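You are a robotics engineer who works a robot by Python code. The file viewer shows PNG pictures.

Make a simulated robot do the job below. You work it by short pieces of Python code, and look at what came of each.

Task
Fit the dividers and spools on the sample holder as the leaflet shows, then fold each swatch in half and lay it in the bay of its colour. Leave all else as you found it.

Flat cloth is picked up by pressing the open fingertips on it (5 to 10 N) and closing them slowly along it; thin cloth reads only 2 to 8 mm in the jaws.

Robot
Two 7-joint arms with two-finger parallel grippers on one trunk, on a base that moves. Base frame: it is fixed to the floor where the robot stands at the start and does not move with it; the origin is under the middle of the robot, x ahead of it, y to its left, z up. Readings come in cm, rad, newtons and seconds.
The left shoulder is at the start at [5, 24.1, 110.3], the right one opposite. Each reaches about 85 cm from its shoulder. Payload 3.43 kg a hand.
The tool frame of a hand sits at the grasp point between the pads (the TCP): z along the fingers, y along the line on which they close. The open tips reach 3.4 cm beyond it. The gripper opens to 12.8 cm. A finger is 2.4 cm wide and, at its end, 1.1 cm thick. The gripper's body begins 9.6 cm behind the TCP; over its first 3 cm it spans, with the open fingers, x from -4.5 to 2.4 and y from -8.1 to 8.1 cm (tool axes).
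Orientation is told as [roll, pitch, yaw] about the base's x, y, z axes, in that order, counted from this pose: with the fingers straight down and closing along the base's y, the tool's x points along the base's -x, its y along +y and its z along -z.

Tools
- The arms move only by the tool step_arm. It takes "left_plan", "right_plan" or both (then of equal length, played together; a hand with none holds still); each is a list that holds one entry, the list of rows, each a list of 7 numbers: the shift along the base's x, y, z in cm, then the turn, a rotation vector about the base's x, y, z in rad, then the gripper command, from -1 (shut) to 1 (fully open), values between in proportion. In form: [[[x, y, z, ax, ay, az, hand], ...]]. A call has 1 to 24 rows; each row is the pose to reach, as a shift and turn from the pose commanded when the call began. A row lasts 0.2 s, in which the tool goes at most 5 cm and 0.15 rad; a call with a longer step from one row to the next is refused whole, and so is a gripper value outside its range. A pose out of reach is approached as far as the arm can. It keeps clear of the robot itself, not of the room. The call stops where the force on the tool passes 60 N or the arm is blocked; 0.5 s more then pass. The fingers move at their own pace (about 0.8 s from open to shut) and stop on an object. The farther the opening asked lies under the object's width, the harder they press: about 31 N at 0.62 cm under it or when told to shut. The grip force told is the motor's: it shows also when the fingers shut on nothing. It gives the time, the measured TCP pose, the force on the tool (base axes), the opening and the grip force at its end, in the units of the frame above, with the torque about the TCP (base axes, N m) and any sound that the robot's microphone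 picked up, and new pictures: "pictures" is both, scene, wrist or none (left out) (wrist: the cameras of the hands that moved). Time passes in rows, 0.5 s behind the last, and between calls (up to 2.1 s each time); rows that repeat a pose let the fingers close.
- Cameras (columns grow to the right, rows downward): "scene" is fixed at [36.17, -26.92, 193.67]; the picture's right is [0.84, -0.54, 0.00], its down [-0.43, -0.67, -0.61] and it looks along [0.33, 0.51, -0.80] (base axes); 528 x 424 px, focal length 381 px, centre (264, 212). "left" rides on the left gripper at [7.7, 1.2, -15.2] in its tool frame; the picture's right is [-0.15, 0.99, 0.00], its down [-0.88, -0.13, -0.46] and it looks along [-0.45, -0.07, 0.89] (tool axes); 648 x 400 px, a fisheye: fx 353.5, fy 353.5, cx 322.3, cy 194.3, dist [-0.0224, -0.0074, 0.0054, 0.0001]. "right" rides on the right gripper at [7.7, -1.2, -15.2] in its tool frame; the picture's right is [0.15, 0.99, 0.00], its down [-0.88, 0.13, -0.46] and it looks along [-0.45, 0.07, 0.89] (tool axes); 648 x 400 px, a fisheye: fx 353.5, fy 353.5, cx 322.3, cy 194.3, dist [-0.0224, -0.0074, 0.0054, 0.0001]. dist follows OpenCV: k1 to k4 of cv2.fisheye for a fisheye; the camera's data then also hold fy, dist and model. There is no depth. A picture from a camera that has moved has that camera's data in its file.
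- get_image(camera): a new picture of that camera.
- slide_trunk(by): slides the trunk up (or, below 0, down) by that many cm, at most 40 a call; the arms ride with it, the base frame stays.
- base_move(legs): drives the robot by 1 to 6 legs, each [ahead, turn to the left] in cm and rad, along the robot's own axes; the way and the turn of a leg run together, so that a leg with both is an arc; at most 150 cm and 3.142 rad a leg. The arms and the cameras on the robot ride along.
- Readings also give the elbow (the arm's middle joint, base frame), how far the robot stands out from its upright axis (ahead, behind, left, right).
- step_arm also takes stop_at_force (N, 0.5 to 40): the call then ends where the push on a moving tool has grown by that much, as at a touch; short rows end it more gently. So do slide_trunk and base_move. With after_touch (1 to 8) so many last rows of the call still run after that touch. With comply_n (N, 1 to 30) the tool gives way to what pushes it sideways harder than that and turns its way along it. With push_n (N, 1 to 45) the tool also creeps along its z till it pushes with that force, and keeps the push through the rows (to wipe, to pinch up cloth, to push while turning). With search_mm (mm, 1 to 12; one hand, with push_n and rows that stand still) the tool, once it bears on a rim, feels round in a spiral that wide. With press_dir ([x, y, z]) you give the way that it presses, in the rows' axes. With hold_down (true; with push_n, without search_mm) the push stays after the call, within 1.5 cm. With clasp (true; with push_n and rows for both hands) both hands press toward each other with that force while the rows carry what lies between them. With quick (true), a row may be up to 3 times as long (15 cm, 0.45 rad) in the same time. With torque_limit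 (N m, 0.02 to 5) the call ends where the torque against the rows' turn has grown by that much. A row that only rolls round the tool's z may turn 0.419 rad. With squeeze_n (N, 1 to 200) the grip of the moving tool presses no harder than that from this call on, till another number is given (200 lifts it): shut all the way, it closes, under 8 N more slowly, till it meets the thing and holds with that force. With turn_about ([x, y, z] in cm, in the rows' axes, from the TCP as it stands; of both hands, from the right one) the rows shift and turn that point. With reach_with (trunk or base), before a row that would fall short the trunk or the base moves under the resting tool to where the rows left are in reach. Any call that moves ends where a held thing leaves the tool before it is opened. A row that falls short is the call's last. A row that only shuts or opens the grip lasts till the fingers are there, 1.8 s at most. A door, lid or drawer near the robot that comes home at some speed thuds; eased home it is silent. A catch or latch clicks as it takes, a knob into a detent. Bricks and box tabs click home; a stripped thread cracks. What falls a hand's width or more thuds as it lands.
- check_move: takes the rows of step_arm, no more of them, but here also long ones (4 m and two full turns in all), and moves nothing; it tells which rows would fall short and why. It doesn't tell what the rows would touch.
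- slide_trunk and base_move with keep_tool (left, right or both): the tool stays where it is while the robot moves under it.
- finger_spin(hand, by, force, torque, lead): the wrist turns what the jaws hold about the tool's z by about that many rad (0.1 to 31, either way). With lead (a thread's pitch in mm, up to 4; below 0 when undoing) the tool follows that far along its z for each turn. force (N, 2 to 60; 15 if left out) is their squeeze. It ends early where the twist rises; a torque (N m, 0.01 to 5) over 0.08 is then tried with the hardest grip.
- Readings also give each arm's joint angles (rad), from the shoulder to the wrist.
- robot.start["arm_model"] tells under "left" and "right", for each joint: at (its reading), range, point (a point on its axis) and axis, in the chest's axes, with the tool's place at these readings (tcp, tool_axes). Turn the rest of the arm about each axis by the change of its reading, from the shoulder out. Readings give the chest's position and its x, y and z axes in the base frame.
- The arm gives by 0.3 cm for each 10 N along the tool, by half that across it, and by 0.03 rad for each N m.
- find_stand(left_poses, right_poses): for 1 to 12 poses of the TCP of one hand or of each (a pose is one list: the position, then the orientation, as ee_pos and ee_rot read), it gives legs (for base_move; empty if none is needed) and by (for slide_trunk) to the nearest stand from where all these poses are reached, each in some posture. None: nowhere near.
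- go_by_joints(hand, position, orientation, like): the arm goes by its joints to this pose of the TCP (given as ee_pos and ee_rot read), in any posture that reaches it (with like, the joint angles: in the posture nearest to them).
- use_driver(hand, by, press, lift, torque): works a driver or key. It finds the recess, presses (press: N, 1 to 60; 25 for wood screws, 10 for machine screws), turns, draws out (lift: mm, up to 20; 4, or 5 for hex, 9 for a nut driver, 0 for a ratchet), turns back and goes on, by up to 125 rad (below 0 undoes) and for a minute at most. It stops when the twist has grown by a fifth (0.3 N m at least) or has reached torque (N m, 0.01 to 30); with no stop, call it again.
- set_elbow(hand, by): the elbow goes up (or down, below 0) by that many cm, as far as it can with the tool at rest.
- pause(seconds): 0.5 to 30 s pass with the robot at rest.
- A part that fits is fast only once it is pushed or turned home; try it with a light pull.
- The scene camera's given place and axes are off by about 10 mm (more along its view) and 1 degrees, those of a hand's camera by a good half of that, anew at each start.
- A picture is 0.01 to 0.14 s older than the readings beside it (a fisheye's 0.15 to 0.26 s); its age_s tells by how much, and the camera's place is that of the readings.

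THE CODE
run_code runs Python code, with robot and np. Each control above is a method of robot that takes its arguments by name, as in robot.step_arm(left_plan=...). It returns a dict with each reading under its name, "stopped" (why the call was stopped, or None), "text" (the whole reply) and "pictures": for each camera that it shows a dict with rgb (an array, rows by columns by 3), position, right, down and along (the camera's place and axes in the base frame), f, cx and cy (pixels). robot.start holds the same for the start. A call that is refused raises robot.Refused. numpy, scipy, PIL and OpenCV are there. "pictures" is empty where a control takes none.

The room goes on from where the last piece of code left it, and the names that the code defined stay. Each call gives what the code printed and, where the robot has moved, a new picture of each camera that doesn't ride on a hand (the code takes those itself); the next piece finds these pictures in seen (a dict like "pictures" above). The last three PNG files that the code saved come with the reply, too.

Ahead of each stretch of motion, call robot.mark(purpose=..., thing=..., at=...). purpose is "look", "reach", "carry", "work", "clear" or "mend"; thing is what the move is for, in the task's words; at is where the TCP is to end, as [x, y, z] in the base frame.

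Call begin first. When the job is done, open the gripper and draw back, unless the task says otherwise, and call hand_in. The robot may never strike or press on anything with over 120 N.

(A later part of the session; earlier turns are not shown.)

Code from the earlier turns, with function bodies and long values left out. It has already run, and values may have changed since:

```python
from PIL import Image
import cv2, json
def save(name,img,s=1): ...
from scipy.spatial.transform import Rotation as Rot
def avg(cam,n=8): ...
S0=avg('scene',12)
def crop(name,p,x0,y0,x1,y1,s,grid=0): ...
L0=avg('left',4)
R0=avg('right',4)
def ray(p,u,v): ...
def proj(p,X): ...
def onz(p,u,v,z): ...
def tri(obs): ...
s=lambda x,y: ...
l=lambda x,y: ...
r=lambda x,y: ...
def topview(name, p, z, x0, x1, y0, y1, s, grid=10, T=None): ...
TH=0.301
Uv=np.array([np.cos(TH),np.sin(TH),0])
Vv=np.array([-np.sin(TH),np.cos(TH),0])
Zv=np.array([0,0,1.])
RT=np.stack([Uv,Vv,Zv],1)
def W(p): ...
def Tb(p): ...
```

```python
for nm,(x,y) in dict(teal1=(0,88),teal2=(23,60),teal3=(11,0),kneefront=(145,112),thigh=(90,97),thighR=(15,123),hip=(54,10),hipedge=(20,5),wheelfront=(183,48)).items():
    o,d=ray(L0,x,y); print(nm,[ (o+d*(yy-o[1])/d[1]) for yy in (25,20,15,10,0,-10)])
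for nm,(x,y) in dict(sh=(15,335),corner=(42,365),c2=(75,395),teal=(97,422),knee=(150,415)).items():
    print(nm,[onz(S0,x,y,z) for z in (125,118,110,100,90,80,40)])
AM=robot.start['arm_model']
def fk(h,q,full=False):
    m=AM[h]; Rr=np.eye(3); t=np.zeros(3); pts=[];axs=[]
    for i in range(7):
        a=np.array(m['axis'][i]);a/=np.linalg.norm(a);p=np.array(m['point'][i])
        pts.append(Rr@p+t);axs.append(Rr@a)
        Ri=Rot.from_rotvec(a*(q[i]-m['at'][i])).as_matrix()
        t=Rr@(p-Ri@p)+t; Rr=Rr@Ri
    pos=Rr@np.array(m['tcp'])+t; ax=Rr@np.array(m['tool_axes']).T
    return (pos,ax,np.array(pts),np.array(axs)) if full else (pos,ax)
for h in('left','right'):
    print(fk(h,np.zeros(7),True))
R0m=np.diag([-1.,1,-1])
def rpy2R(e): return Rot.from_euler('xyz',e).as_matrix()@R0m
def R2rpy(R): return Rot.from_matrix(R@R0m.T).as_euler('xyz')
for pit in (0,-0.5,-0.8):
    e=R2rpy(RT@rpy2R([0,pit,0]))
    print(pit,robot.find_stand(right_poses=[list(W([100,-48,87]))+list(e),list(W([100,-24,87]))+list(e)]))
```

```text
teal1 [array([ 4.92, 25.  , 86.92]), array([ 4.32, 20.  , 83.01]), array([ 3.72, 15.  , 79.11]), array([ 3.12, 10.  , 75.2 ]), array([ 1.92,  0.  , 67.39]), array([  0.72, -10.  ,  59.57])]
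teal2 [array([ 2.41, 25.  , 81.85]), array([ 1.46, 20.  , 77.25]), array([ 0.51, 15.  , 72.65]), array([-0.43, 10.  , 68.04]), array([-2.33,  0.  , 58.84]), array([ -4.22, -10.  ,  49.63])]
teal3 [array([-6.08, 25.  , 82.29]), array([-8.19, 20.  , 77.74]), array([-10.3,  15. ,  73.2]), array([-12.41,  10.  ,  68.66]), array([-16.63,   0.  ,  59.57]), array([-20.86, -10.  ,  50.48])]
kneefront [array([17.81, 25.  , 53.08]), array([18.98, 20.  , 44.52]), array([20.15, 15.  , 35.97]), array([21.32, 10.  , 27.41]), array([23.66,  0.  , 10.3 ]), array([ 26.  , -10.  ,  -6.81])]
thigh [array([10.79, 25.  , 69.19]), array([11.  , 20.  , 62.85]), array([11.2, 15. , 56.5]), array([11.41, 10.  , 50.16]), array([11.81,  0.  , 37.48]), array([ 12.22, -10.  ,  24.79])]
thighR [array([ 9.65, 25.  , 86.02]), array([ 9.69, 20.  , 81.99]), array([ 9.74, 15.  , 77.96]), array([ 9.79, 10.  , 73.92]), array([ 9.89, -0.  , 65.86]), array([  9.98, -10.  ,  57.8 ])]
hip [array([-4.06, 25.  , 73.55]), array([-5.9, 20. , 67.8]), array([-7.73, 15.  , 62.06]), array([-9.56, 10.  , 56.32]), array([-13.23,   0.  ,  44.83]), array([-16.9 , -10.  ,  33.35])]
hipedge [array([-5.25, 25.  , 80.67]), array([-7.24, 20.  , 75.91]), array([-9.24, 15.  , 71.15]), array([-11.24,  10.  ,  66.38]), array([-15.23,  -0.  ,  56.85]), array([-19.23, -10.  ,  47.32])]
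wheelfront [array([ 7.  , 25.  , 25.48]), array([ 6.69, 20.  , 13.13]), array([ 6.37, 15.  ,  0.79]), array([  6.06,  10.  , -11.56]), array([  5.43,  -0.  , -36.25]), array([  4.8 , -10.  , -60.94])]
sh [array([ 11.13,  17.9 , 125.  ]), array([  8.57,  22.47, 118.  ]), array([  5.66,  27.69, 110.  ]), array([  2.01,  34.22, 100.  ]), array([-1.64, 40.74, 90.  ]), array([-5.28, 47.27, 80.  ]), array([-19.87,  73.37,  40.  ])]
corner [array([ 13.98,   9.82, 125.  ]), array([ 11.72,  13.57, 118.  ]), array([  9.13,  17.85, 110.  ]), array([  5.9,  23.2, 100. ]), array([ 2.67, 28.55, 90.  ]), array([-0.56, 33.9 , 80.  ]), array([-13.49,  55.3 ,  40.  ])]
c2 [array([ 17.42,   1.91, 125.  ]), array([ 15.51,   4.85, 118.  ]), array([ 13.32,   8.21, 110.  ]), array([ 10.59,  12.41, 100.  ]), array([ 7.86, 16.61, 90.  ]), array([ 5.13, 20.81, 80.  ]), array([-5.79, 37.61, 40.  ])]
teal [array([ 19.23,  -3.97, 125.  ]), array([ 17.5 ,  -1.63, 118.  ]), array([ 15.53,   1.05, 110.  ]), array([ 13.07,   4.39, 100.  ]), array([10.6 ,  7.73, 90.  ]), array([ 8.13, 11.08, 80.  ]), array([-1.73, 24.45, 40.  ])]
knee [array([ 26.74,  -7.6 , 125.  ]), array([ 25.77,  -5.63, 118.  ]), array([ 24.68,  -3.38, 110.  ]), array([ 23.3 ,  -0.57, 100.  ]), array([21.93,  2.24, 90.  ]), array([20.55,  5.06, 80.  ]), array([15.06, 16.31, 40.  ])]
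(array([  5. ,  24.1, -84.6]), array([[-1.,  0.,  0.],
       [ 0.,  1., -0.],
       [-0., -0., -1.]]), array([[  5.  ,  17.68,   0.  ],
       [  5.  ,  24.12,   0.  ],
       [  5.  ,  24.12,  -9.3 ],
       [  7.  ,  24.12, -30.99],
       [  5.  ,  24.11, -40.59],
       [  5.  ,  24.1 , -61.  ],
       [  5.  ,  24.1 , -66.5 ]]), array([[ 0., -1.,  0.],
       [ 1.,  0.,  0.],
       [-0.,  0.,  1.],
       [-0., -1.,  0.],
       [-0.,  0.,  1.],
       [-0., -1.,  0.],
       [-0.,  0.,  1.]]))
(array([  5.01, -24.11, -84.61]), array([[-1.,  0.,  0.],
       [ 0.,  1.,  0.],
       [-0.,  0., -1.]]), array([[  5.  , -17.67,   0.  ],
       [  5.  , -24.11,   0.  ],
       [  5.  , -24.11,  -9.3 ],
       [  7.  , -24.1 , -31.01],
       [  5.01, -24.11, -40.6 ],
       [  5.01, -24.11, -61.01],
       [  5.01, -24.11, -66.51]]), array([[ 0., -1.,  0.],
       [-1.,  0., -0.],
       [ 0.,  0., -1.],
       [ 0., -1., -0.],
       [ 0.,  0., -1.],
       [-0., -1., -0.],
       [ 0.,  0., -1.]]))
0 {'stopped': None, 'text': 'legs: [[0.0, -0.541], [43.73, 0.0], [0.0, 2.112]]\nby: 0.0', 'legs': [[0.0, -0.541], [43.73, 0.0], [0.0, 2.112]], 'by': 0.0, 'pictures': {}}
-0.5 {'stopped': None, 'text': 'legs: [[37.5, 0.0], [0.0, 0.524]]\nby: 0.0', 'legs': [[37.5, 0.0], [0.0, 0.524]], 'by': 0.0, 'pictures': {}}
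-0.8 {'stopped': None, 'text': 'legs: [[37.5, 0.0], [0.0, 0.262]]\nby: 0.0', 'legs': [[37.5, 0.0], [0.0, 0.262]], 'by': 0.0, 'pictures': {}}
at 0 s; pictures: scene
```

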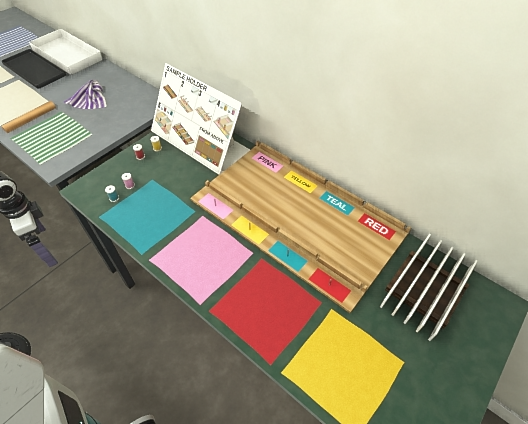

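```python
from scipy.optimize import least_squares
def ik(h,pos,R,q0,w=0.02,iters=60):
    rg=np.array(AM[h]['range']); q=np.array(q0,float); mid=rg.mean(1)
    for it in range(iters):
        p,ax,pts,axs=fk(h,q,True)
        e=np.r_[(pos-p)/30,Rot.from_matrix(R@ax.T).as_rotvec()]
        if np.linalg.norm(e)<2e-4: break
        J=np.vstack([np.cross(axs,p-pts).T/30,axs.T])
        dq=J.T@np.linalg.solve(J@J.T+w**2*np.eye(6),e)
        m=np.abs(dq).max()
        if m>0.3: dq*=0.3/m
        q=np.clip(q+dq,rg[:,0]+.03,rg[:,1]-.03)
    p,ax,pts,axs=fk(h,q,True)
    return q,np.linalg.norm(pos-p),np.linalg.norm(Rot.from_matrix(R@ax.T).as_rotvec()),pts
def Rz(a): return Rot.from_euler('z',a).as_matrix()
def Ry(a): return Rot.from_euler('y',a).as_matrix()
def Rx(a): return Rot.from_euler('x',a).as_matrix()
def toolR(pitch=0,yaw=0,roll=0): # table frame; pitch>0 fingers point forward
    return Rz(yaw)@Ry(-pitch)@Rx(roll)@R0m
def teststand(h,st,poses,q0=None,zc=110.3):
    q=np.array(q0 if q0 is not None else AM[h]['at']);Rc=Rz(st[2]);c=np.array([st[0],st[1],zc])
    prev=None
    for pos,R in poses:
        pc=Rc.T@(np.array(pos)-c);RR=Rc.T@R
        p0,a0=fk(h,q);rv=Rot.from_matrix(RR@a0.T).as_rotvec()
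        for t in np.linspace(0,1,15)[1:]:
            q,e,er,pts=ik(h,p0+(pc-p0)*t,Rot.from_rotvec(rv*t).as_matrix()@a0,q)
        print(np.array(pos),'err %.2f %.3f'%(e,er),'q',q,'sw %.1f'%np.linalg.norm(pts[5]-pts[1]),'elbow',Rc@pts[3]+c)
    return q
for p,u,v in [(R0,390/2,531/2),(R0,800/2,481/2),(R0,1290/2,397/2),(L0,1225/2,276/2),(L0,600/2,545/2)]:
    print(Tb(onz(p,u,v,81)))
for st in [(29,8,0.84),(29,11,0.75)]:
    ph=0.7
    print(st)
    teststand('right',st,[([98,-32.5,88],toolR(ph)),([98,43.5,97],toolR(ph)),([98,43.5,87],toolR(ph)),([101,-36.5,88],toolR(ph)),([102,26.6,87],toolR(ph)),([101,-48.5,88],toolR(ph)),([102,-24,87],toolR(ph))])
```

```text
[ 50.22 -66.31  81.  ]
[ 50.04 -37.26  81.  ]
[51.45 10.81 81.  ]
[52.17 87.15 81.  ]
[51.73 41.01 81.  ]
(29, 8, 0.84)
[ 98.  -32.5  88. ] err 0.00 0.000 q [-0.58  0.67  1.48  1.7   0.87 -1.46 -0.12] sw 43.2 elbow [ 57.41 -27.46  90.76]
[98.  43.5 97. ] err 0.00 0.000 q [ 1.39  0.14 -0.79  0.77  0.2  -1.65  1.12] sw 58.1 elbow [ 72.82  16.6  106.06]
[98.  43.5 87. ] err 0.00 0.000 q [ 1.22  0.14 -0.82  0.76  0.16 -1.51  1.22] sw 58.1 elbow [ 72.2   15.64 101.08]
[101.  -36.5  88. ] err 0.01 0.000 q [ 0.32  2.21 -1.62  1.46  0.76  0.32  1.63] sw 48.1 elbow [ 66.19 -25.83 126.19]
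[102.   26.6  87. ] err 0.00 0.000 q [-1.11  2.51  0.62  1.46  1.26 -1.    1.8 ] sw 48.2 elbow [ 79.05   1.85 120.27]
[101.  -48.5  88. ] err 0.00 0.000 q [-0.87  0.96  1.68  0.89  1.19 -1.22 -0.59] sw 56.8 elbow [ 61.82 -31.36 100.11]
[102 -24  87] err 0.00 0.000 q [-0.74  0.8   1.23  1.77  0.88 -1.27  0.26] sw 41.8 elbow [ 59.12 -29.85  94.86]
(29, 11, 0.75)
[ 98.  -32.5  88. ] err 0.00 0.000 q [-0.45  0.74  1.38  1.63  0.84 -1.47 -0.18] sw 44.8 elbow [ 57.81 -25.76  90.75]
[98.  43.5 97. ] err 0.00 0.000 q [ 1.37  0.07 -0.75  0.79  0.16 -1.65  1.08] sw 57.8 elbow [ 72.09  17.09 105.46]
[98.  43.5 87. ] err 0.00 0.000 q [ 1.2   0.08 -0.79  0.79  0.12 -1.51  1.17] sw 57.9 elbow [ 71.35  16.08 100.45]
[101.  -36.5  88. ] err 0.00 0.000 q [-0.73  0.9   1.38  1.37  1.07 -1.24 -0.18] sw 49.7 elbow [ 58.03 -29.72  96.73]
[102.   26.6  87. ] err 1.44 0.029 q [-1.12  2.54  0.67  1.45  1.24 -0.99  1.77] sw 48.3 elbow [ 78.2    1.14 120.26]
[101.  -48.5  88. ] err 0.00 0.000 q [-0.74  1.11  1.58  0.73  1.17 -1.21 -0.68] sw 58.4 elbow [ 62.8  -29.68 101.47]
[102 -24  87] err 0.00 0.000 q [-0.65  0.89  1.12  1.7   0.9  -1.25  0.22] sw 43.4 elbow [ 58.75 -28.66  95.28]
at 0 s; pictures: none, as the robot has not moved
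```

```python
def drive_sim(st,legs):
    x,y,h=st
    for a,t in legs:
        c=a*(np.sinc(t/2/np.pi)); x+=c*np.cos(h+t/2); y+=c*np.sin(h+t/2); h+=t
    return np.array([x,y,h])
tgt=np.array([30,12.5,0.66])
f=lambda p:np.r_[(drive_sim((0,0,-0.003-TH),[(p[0],p[1]),(p[2],p[3])])-tgt)*[1,1,30],0.01*(p[0]-10)]
p=least_squares(f,[10,.7,20,.2]).x; legs=[[float(p[0]),float(p[1])],[float(p[2]),float(p[3])]];print(legs)
ST=dict(robot.start)
def upd(r,show=True):
    global ST
    ST.update({k:v for k,v in r.items() if k not in('pictures',)})
    if show: print(r['text'])
    return r
robot.mark(purpose='reach',thing='dividers in the rack',at=[float(v) for v in W([84,12,104])])
r_=upd(robot.base_move(legs=legs))
R1=avg('right',4);S1=avg('scene',6);L1=avg('left',2)
save('a.png',R1['rgb'],2);save('b.png',S1['rgb'],2.5);save('c.png',L1['rgb'],1.5)
```

```text
[[10.0, 0.7137438851373975], [23.56929882037747, 0.25025611486260246]]
time_s: 4.0
left_ee_pos: [-16.84, 68.54, 100.26]
left_ee_rot: [0.002, 0.0, 0.991]
left_ft_force: [1.4, 1.7, -1.4]
left_torque: [-0.34, 0.53, 0.01]
left_gripper_width: 12.8
left_gripper_force: 0.0
left_joint angles: [0.995, 2.293, -0.965, 1.826, 1.965, -1.616, -0.344]
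left_elbow: [-22.0, 39.0, 121.7]
right_ee_pos: [75.38, 37.95, 103.74]
right_ee_rot: [0.0, -0.002, 0.99]
right_ft_force: [0.1, 1.4, -0.8]
right_torque: [-0.05, -0.12, -0.08]
right_gripper_width: 12.8
right_gripper_force: 0.0
right_joint angles: [-0.464, 2.236, 0.649, 1.77, 2.157, -1.529, 0.55]
right_elbow: [72.7, 8.0, 127.5]
trunk travel left (down, up): [-27.4, 12.7]
robot x, y, heading: [24.3, 21.39, 0.989]
stands out: [47.0, 28.0, 68.0, 55.0]
chest position: [24.31, 21.26, 110.27]
chest axes: [[0.5478, 0.8366, -0.0002], [-0.8366, 0.5478, 0.0001], [0.0002, 0.0001, 1.0]]
at 4 s; pictures: scene, a.png, b.png, c.png
```

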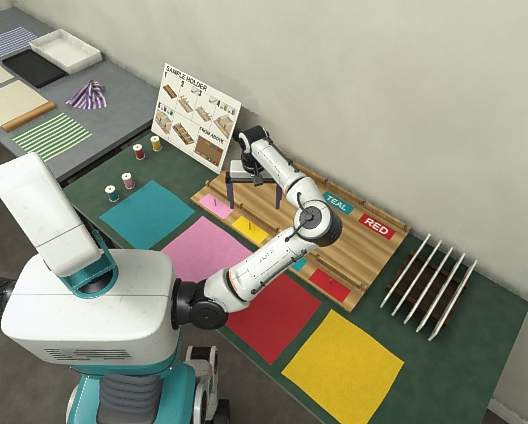

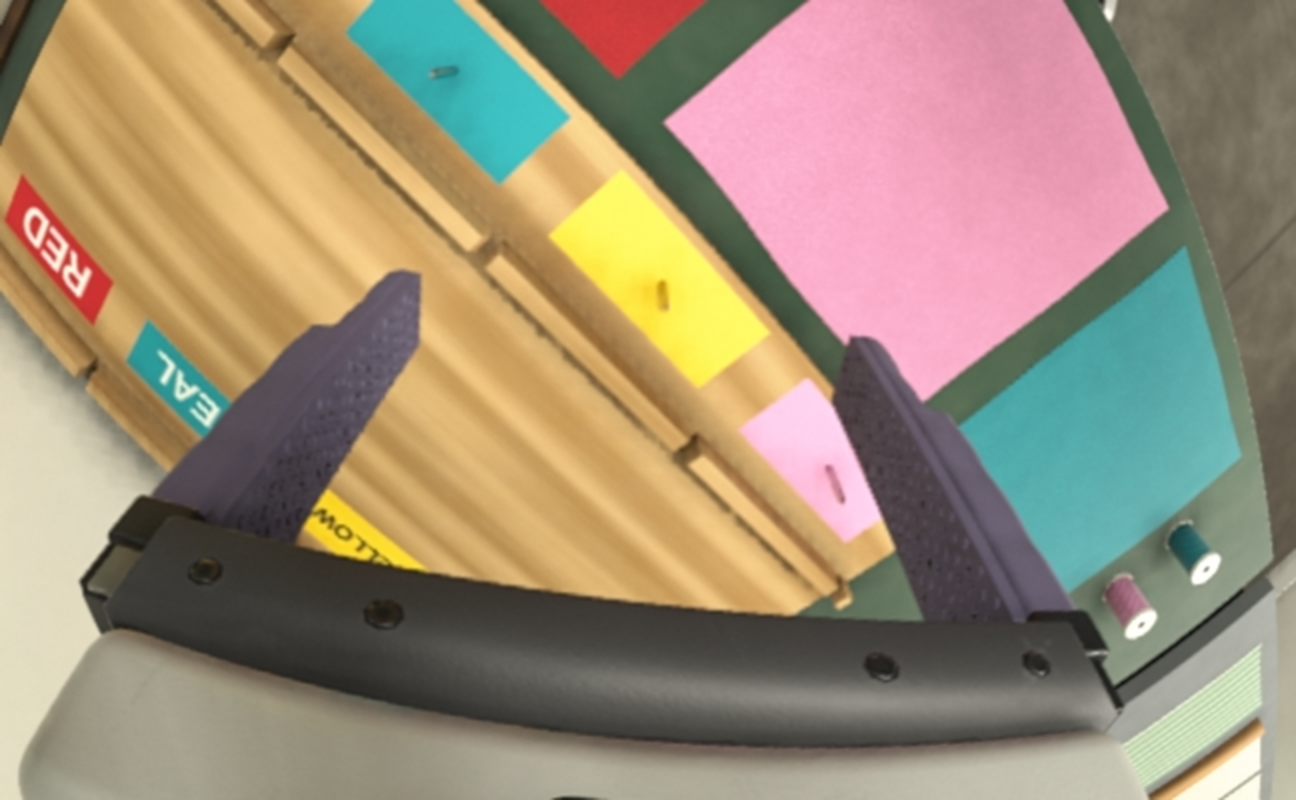

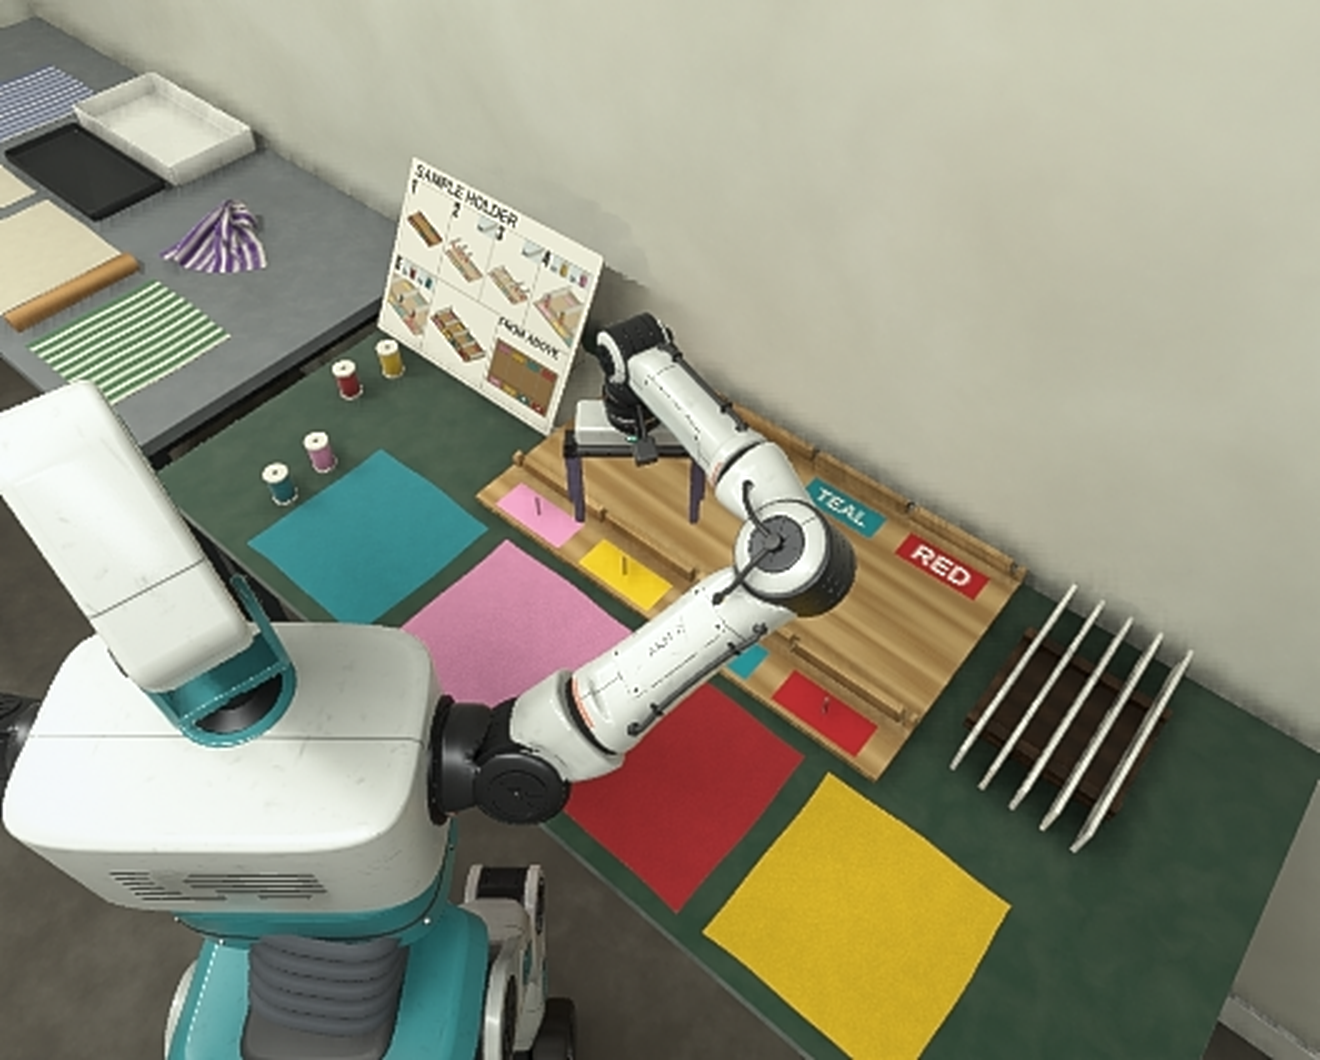

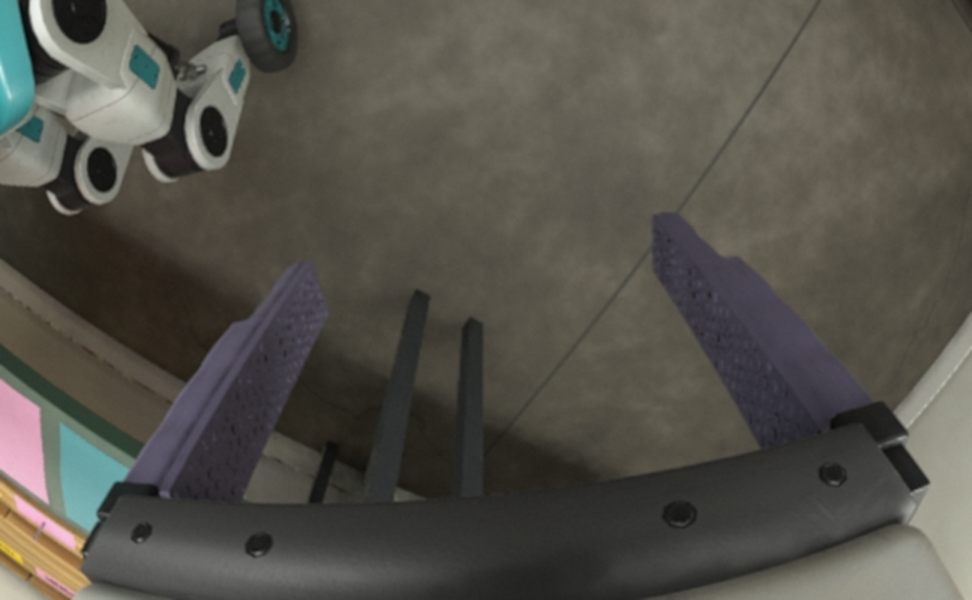

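```python
from scipy.interpolate import PchipInterpolator
def pose(h):
    return Tb(ST[h+'_ee_pos']), RT.T@rpy2R(ST[h+'_ee_rot'])
def ypr(R): # table-frame yaw, pitch(fwd), roll of toolR
    a=Rot.from_matrix(R@R0m.T).as_euler('ZYX'); return np.array([a[0],-a[1],a[2]])
def g_of(w): return float(np.clip(w/12.8*2-1,-1,1))
GR={'left':1.0,'right':1.0}
def curve(h,wps,start=None,N=400,blend=6.0):
    """wps: list of (pos,R,grip). polyline in 7-d, corners rounded by smoothing"""
    p0,R0_=start if start is not None else pose(h)
    pts=[np.r_[p0,0,0,0,GR[h]]]
    for p,R,g in wps:
        pts.append(np.r_[p,Rot.from_matrix(R@R0_.T).as_rotvec(),pts[-1][6] if g is None else g])
    pts=np.array(pts)
    d=np.diff(pts,axis=0); L=np.maximum(np.maximum(np.linalg.norm(d[:,:3],axis=1),np.linalg.norm(d[:,3:6],axis=1)*33),1e-3)
    out=[pts[0]]
    bl=blend if np.ndim(blend) else [blend]*len(pts)
    for i in range(1,len(pts)-1):
        r0=min(bl[i-1],L[i-1]*(0.5 if i>1 else 0.8));r1=min(bl[i-1],L[i]*(0.5 if i<len(pts)-2 else 0.8))
        a=pts[i]-d[i-1]*r0/L[i-1]; b=pts[i]+d[i]*r1/L[i]
        for t in np.linspace(0,1,15): out.append((1-t)**2*a+2*t*(1-t)*pts[i]+t*t*b)
    out.append(pts[-1]); out=np.array(out)
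    d=np.diff(out,axis=0); L=np.maximum(np.maximum(np.linalg.norm(d[:,:3],axis=1),np.linalg.norm(d[:,3:6],axis=1)*33),1e-6)
    s=np.r_[0,np.cumsum(L)]
    return s,out,p0
def ease(n,a=2.0):
    k=np.arange(n)+.5; v=np.minimum(1,np.minimum((k+.3)/a,(n-k+.3)/a)); c=np.cumsum(v); return c/c[-1]
def nrows(S,v,a=2.0):
    for n in range(1,200):
        if np.diff(np.r_[0,ease(n,a)]).max()*S<=v: return n
def rows_of(h,wps,v=4.5,n=None,start=None,blend=6.0,a=2.0):
    s,out,p0=curve(h,wps,start,blend=blend)
    if n is None: n=nrows(s[-1],v,a)
    t=ease(n,a)*s[-1]
    X=np.stack([np.interp(t,s,out[:,j]) for j in range(7)],1)
    return [[*map(float,W(x[:3]-p0)),*map(float,W(x[3:6])),float(np.clip(x[6],-1,1))] for x in X]
def brief(r,hs=('left','right')):
    if r.get('stopped'): print('STOPPED:',r['stopped'])
    for h in hs:
        p,R=pose(h); print(h,'t=%.1f'%ST['time_s'],'pos',p,'ypr',np.round(ypr(R),4).tolist(),'F',Tb(ST[h+'_ft_force']),'T',Tb(ST[h+'_torque']),'w',ST[h+'_gripper_width'],'gf',ST[h+'_gripper_force'],'\n   q',np.array(ST[h+'_joint angles']),'elbow',Tb(ST[h+'_elbow']),'chest z',ST['chest position'][2])
    known=set(robot.start.keys())
    for line in r['text'].split('\n'):
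        if line.split(':')[0] not in known and line.strip(): print('  >',line)
def play(plans,**kw):
    r=robot.step_arm(**{h+'_plan':[rw] for h,rw in plans.items()},**kw); upd(r,False)
    for h,rw in plans.items(): GR[h]=rw[-1][6]
    brief(r,list(plans)); return r
def go(h,wps,v=4.5,n=None,blend=6.0,hold=0,a=2.0,**kw):
    rw=rows_of(h,wps,v,n,blend=blend,a=a); rw=rw+[rw[-1]]*hold
    assert len(rw)<=24,len(rw)
    return play({h:rw},**kw)
def check(h,wps):
    p0,R0_=pose(h)
    rw=[[*map(float,W(np.array(p)-p0)),*map(float,W(Rot.from_matrix(R@R0_.T).as_rotvec())),1.0] for p,R,*_ in wps]
    print(robot.check_move(**{h+'_plan':[rw]})['text'])
def stand():
    c=Tb(ST['chest position']); return (c[0],c[1],ST['robot x, y, heading'][2]-TH)
print(pose('right')[0],ypr(pose('right')[1]),stand())
ph=0.72
seq=[([92,-33,99],toolR(ph)),([98,-33,88],toolR(ph)),([96,-33,99],toolR(ph)),([92,5,99],toolR(ph)),([95,43.5,97],toolR(ph)),([98,43.5,87],toolR(ph))]
check('right',seq)
q=teststand('right',stand(),seq,ST['right_joint angles'])
```

```text
[ 83.24  13.9  103.74] [ 0.69  0.   -0.  ] (np.float64(29.520101246117115), np.float64(13.096843986968567), 0.688)
every row is in reach
[ 92 -33  99] err 0.00 0.000 q [-0.64  0.86  1.64  1.77  1.05 -1.68 -0.09] sw 41.8 elbow [ 55.68 -28.72  95.42]
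[ 98 -33  88] err 0.00 0.000 q [-0.55  0.8   1.32  1.58  0.96 -1.34 -0.15] sw 45.8 elbow [ 55.89 -27.1   92.94]
[ 96 -33  99] err 0.00 0.000 q [-0.61  0.95  1.56  1.64  1.01 -1.62 -0.09] sw 44.6 elbow [ 58.27 -28.7   96.9 ]
[92  5 99] err 0.00 0.000 q [-0.56  1.64  0.78  2.27  1.04 -1.58  1.39] sw 29.4 elbow [ 70.66 -24.21 112.54]
[95.  43.5 97. ] err 19.98 0.380 q [-1.12  2.54  1.14  1.25  1.26 -1.4   1.72] sw 51.9 elbow [ 77.69   0.56 121.07]
[98.  43.5 87. ] err 24.00 0.451 q [-1.12  2.54  0.94  1.22  1.25 -1.17  1.84] sw 52.3 elbow [ 77.84   0.46 120.69]
at 4 s; pictures: scene
```

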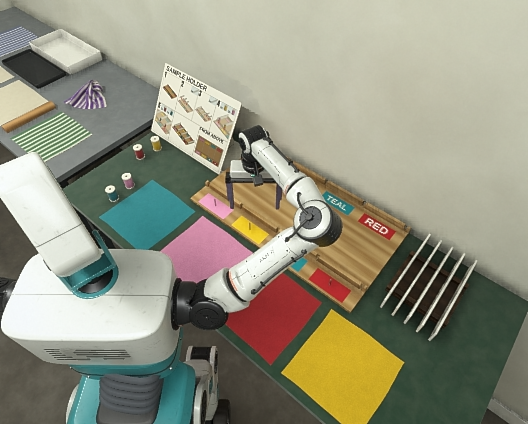

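```python
robot.mark(purpose='reach',thing='first divider',at=[float(v) for v in W([97,-33,88])])
r_=go('right',[([85,-19,103],toolR(0.33,0.05),0.6)],v=4.5)
R2=avg('right',4);S2=avg('scene',4)
save('a.png',np.rot90(R2['rgb'],2),2.4)
```

```text
right t=7.2 pos [ 85.05 -19.03 102.97] ypr [0.052, 0.328, 0.005] F [ 1.7   2.09 -0.5 ] T [-0.32  0.25 -0.11] w 10.38 gf 0.0 
   q [ 1.06  2.35 -0.91  1.99  1.88 -1.36  0.42] elbow [ 49.99 -31.22 121.6 ] chest z 110.34
  > right joints allow a turn about the tool's z of: [2.618, -3.491]
at 7 s; pictures: scene, a.png
```

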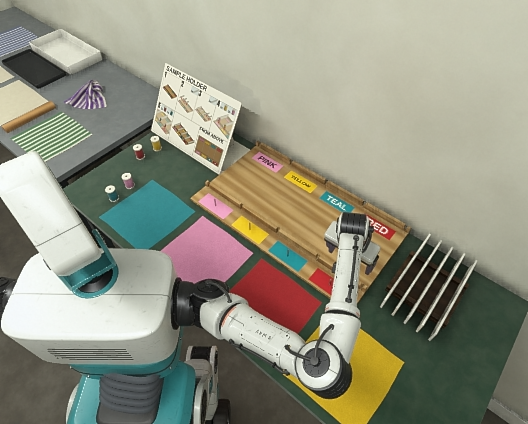

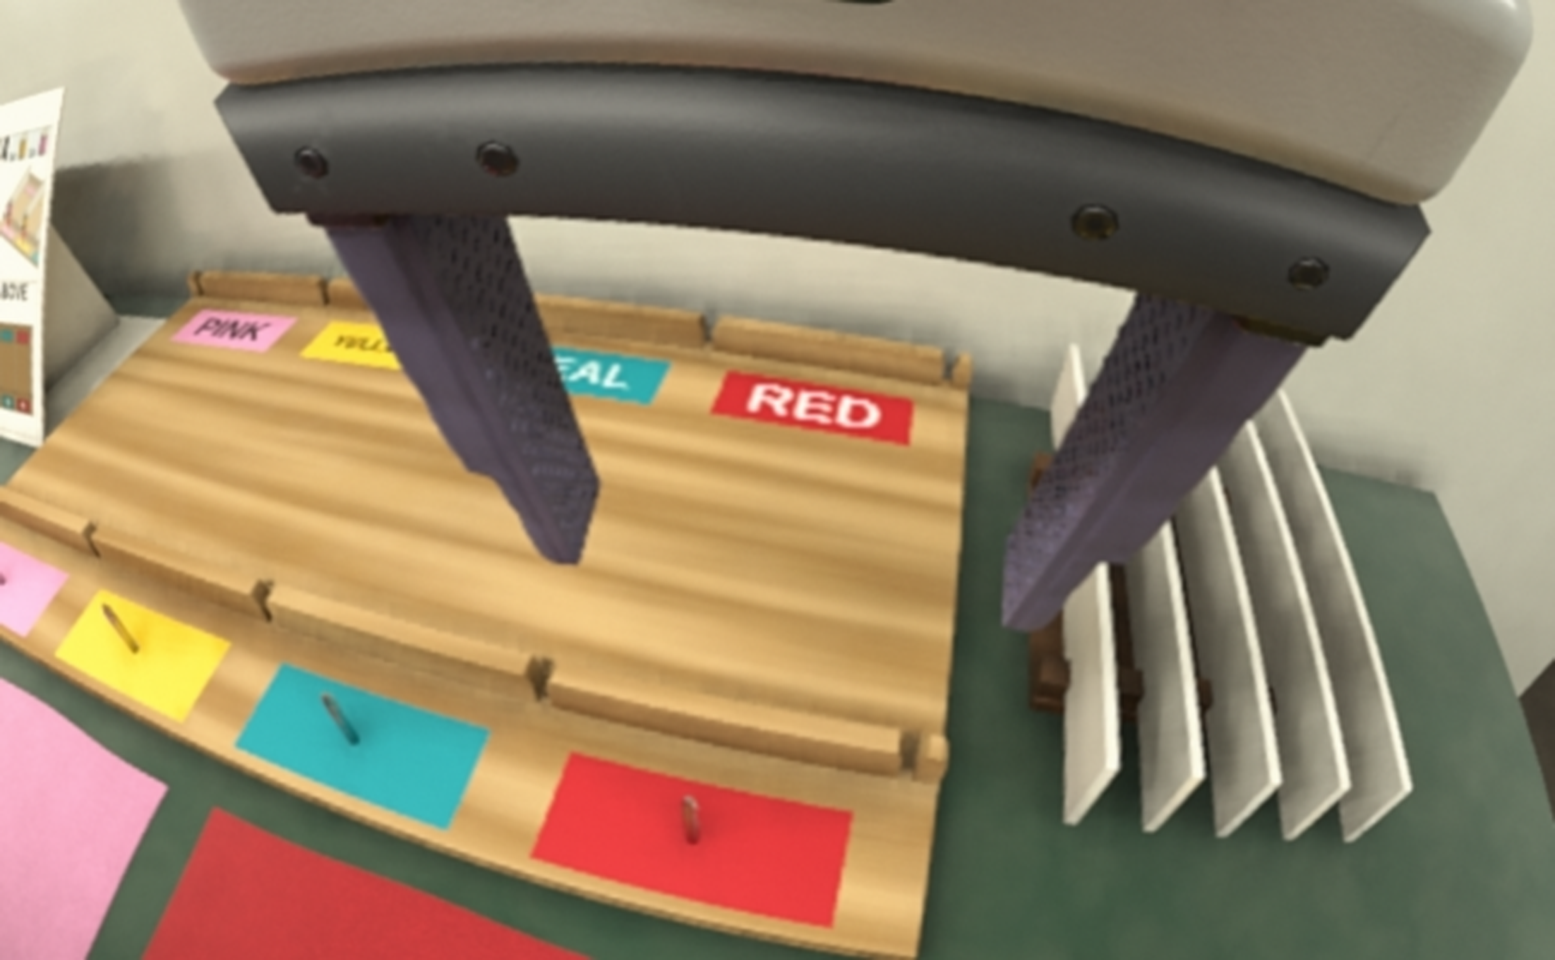

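```python
VIEWS={'S0':('scene',S0),'R0':('right',R0),'R1':('right',R1),'R2':('right',R2),'L0':('left',L0),'L1':('left',L1)}
CAL={c:np.zeros(6) for c in('scene','left','right')}
def cam(c,p,cal=None):
    k=(CAL if cal is None else cal)[c]
    A=np.stack([Tb(p['right']),Tb(p['down']),Tb(p['along'])],1)
    U_,_,Vt=np.linalg.svd(A);A=U_@Vt
    q=dict(p); q['position']=Tb(p['position'])+A@k[:3]; A=A@Rot.from_rotvec(k[3:]).as_matrix()
    q['right'],q['down'],q['along']=A.T; return q     # camera in TABLE frame, corrected
def V(n,cal=None): return cam(*VIEWS[n],cal)
def unrot(X,Y,s): return (647-((X+.5)/s-.5),399-((Y+.5)/s-.5))
def sc(X,Y,s,x0=0,y0=0): return (x0+(X+.5)/s-.5,y0+(Y+.5)/s-.5)
OBS=[]
def addo(v,d,f):
    for k,xy in d.items(): OBS.append((v,k,np.array(f(*xy))))
addo('R2',{'f3NL':(531,857),'f3FL':(572,752),'f3FR':(852,812),'f3NR':(833,927),'f2NL':(235,745),'f2FL':(283,663),'f2FR':(489,730),'f2NR':(447,829),'f1NL':(55,655),'f1FL':(101,590),'f1FR':(231,644),'f1NR':(182,721),'b3FL':(728,370),'b3FR':(914,400),'b3NR':(909,444),'b3NL':(711,412),'b2FR':(670,361),'b2NR':(654,403),'b0FL':(194,311),'b0FR':(296,316),'b0NR':(265,351),'b0NL':(172,342),'pinkFR':(168,787),'redFL':(215,807)},lambda X,Y:unrot(X,Y,2.4))
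addo('R1',{'f2FR':(347,36),'f2FL':(501,184),'f2NL':(570,118),'f1FR':(549,236),'f1NR':(622,169),'f1NL':(769,333),'f1FL':(700,387),'f0FR':(740,427),'f0NR':(809,378),'f0FL':(846,543),'b3NR':(21,175),'b3NL':(112,286),'b3FL':(95,324),'b3FR':(4,222),'b2NR':(149,320),'b2FR':(126,360),'pinkFR':(664,122),'redFL':(619,79),'pinkNL':(1169,209),'tealNR':(1186,246),'tealNL':(1241,456)},lambda X,Y:sc(X,Y,2))
addo('S0',{'f0FL':(172,378),'f0FR':(320,483),'f0NR':(262,537),'f0NL':(110,430),'f1FL':(368,513),'f1FR':(534,627),'f1NR':(477,686),'f1NL':(309,570),'f2FL':(587,663),'f2FR':(766,787),'f2NR':(711,852),'f2NL':(530,722),'f3FL':(827,827),'f3FR':(1027,965),'f3NR':(974,1038),'f3NL':(771,894),'b0FL':(472,128),'b0FR':(621,211),'b0NR':(578,256),'b0NL':(430,169),'b1FL':(665,243),'b1FR':(823,337),'b1NR':(783,381),'b1NL':(622,284),'b2FL':(877,365),'b2FR':(1048,466),'b2NR':(1008,515),'b2NL':(835,408),'b3FL':(1107,499),'b3FR':(1297,610),'b3NR':(1258,661),'b3NL':(1068,547),'pinkFR':(441,739),'redFL':(488,769),'pinkNR':(122,1051),'redNL':(172,1086)},lambda X,Y:sc(X,Y,6,180,130))
addo('S0',{'tealNR':(426,765),'pinkNL':(446,779),'redNR':(815,1096),'tealNL':(297,652),'yelNL':(843,1118)},lambda X,Y:sc(X,Y,3))
addo('R0',{'redNR':(1044,473),'redNL':(1254,429),'pinkNR':(1276,419),'pinkFR':(1205,610),'yelNL':(1007,484)},lambda X,Y:sc(X,Y,2))
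addo('L0',{'tealNR':(612,576),'pinkNL':(568,593)},lambda X,Y:sc(X,Y,2))
HP=dict(u0=82.5,v0=9.5,psi=0.,z0=82.2,pitch=16.8,wf=6.5,hf=2.7,wb=6.5,ub=30.,hb=2.4,zt=81.)
def Hw(x,hp=None):
    hp=hp or HP; x=np.asarray(x,float); return x@Rz(hp['psi']).T+np.array([hp['u0'],hp['v0'],hp['z0']])
def Hi(x,hp=None):
    hp=hp or HP; return (np.asarray(x,float)-np.array([hp['u0'],hp['v0'],hp['z0']]))@Rz(hp['psi'])
def lab(k,hp):
    i=int(k[1]); su=1 if k[2]=='F' else -1; sv=1 if k[3]=='L' else -1
    vc=(1.5-i)*hp['pitch']
    return Hw([su*hp['hf'],vc+sv*hp['wf'],0] if k[0]=='f' else [hp['ub']+su*hp['hb'],vc+sv*hp['wb'],0],hp)
islab=lambda k:k[0] in 'fb' and k[1].isdigit()
FREE={}
EXTRA=[]
def BA(verbose=True):
    global HP,CAL
    for v,k,xy in OBS:
        if not islab(k) and k not in FREE: FREE[k]=onz(V(v),*xy,81)[:2]
    hk=list(HP);fk_=list(FREE)
    x0=np.r_[CAL['scene'],CAL['left'],CAL['right'],[HP[k] for k in hk],np.ravel([FREE[k] for k in fk_])]
    def un(x):
        return dict(scene=x[:6],left=x[6:12],right=x[12:18]),dict(zip(hk,x[18:18+len(hk)])),dict(zip(fk_,x[18+len(hk):].reshape(-1,2)))
    def res(x):
        cal,hp,fr=un(x); cs={n:V(n,cal) for n in VIEWS}; o=[]
        for v,k,xy in OBS:
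            X=lab(k,hp) if islab(k) else np.r_[fr[k],hp['zt']+.1]
            o.append((proj(cs[v],X)-xy)/(0.5 if islab(k) else 0.8))
        o=[np.ravel(o)]
        o+= [cal['scene'][:3]/1.0,cal['scene'][3:]/.015]
        for c in('left','right'): o+=[cal[c][:3]/.4,cal[c][3:]/.008]
        for fn in EXTRA: o.append(fn(cal,hp,cs))
        return np.concatenate(o)
    sol=least_squares(res,x0,loss='soft_l1',x_scale='jac')
    cal,hp,fr=un(sol.x); CAL.update(cal);HP.update(hp);FREE.update(fr)
    sd=np.sqrt(np.diag(np.linalg.pinv(sol.jac.T@sol.jac)))
    if verbose:
        for i,c in enumerate(('scene','left','right')): print(c,CAL[c][:3],np.round(CAL[c][3:],4).tolist(),'sd',sd[6*i:6*i+3],np.round(sd[6*i+3:6*i+6],4).tolist())
        print({k:(round(float(HP[k]),4),round(float(s_),4)) for k,s_ in zip(hk,sd[18:])})
        rr=sol.fun[:2*len(OBS)].reshape(-1,2)
        for n in VIEWS:
            m=[i for i,o in enumerate(OBS) if o[0]==n]
            if m: print(n,'rms',round(float(np.sqrt((rr[m]**2).mean())*.5),2),end='; ')
        print()
    return sol
sol=BA();print(FREE)
```

```text
scene [-0.1   0.06  1.65] [0.011, 0.0147, 0.0078] sd [0.5  0.55 0.34] [0.0038, 0.0039, 0.0026]
left [-0.06 -0.37  0.07] [0.0073, -0.0011, 0.0006] sd [0.3  0.47 0.4 ] [0.0094, 0.0063, 0.0078]
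right [-0.17 -0.83 -0.67] [-0.0092, -0.0053, 0.0033] sd [0.27 0.27 0.31] [0.0022, 0.0021, 0.0023]
{'u0': (85.7992, 0.3037), 'v0': (9.1323, 0.2343), 'psi': (-0.0087, 0.0027), 'z0': (80.4898, 0.4253), 'pitch': (17.1034, 0.0774), 'wf': (6.4971, 0.0351), 'hf': (2.7484, 0.0211), 'wb': (6.5127, 0.0482), 'ub': (30.6197, 0.1785), 'hb': (2.3732, 0.0398), 'zt': (79.3679, 0.4911)}
S0 rms 0.24; R0 rms 0.19; R1 rms 0.58; R2 rms 0.64; L0 rms 0.05; 
{'pinkFR': array([79.57, 10.79]), 'redFL': array([79.75,  7.29]), 'pinkNL': array([54.82, 36.62]), 'tealNR': array([54.64, 40.14]), 'tealNL': array([55.17, 65.08]), 'pinkNR': array([54.39, 11.33]), 'redNL': array([54.77,  7.91]), 'redNR': array([ 54.08, -17.46]), 'yelNL': array([ 54.34, -20.82])}
at 7 s; pictures: none, as the robot has not moved
```

```python
def tiles(name,items,s=10,r=20,cols=4):
    T=[]
    for it in items:
        p,(x,y)=it[0],it[1]; x=int(round(x));y=int(round(y))
        img=np.pad(np.clip(p['rgb'],0,255).astype(np.uint8),((60,60),(60,60),(0,0)))
        c=img[y-r+60:y+r+60,x-r+60:x+r+60]
        c=cv2.resize(c,None,fx=s,fy=s,interpolation=cv2.INTER_CUBIC).copy()
        for k in range(-r,r):
            if (x+k)%10==0: X=int((k+r+.5)*s);cv2.line(c,(X,0),(X,6),(255,0,255),1);cv2.putText(c,str(x+k),(X-12,18),0,.4,(255,0,255),1)
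            if (y+k)%10==0: Y=int((k+r+.5)*s);cv2.line(c,(0,Y),(6,Y),(255,0,255),1);cv2.putText(c,str(y+k),(8,Y+4),0,.4,(255,0,255),1)
        for m in (it[2] if len(it)>2 else []):
            cv2.drawMarker(c,(int((m[0]-x+r+.5)*s),int((m[1]-y+r+.5)*s)),(0,255,0),cv2.MARKER_CROSS,9,1)
        T.append(c)
    while len(T)%cols: T.append(np.zeros_like(T[0]))
    Image.fromarray(np.vstack([np.hstack(T[i:i+cols]) for i in range(0,len(T),cols)])).save(name)
tiles('a.png',[(R1,(203,148)),(R1,(428,182)),(R2,unrot(575,540,2.4)),(R2,unrot(1020,610,2.4)),(R1,(102,285)),(R1,(191,306)),(R1,(440,333)),(R1,(518,331))])
tiles('b.png',[(R2,unrot(910,755,2.4)),(R2,unrot(540,680,2.4)),(R2,unrot(265,598,2.4)),(R2,unrot(952,368,2.4)),(R2,unrot(708,328,2.4)),(R1,(243,128)),(R1,(343,226)),(R1,(141,26))])
crop('c.png',R2,50,40,230,270,5,10)
```

```text
at 7 s; pictures: a.png, b.png, c.png
```

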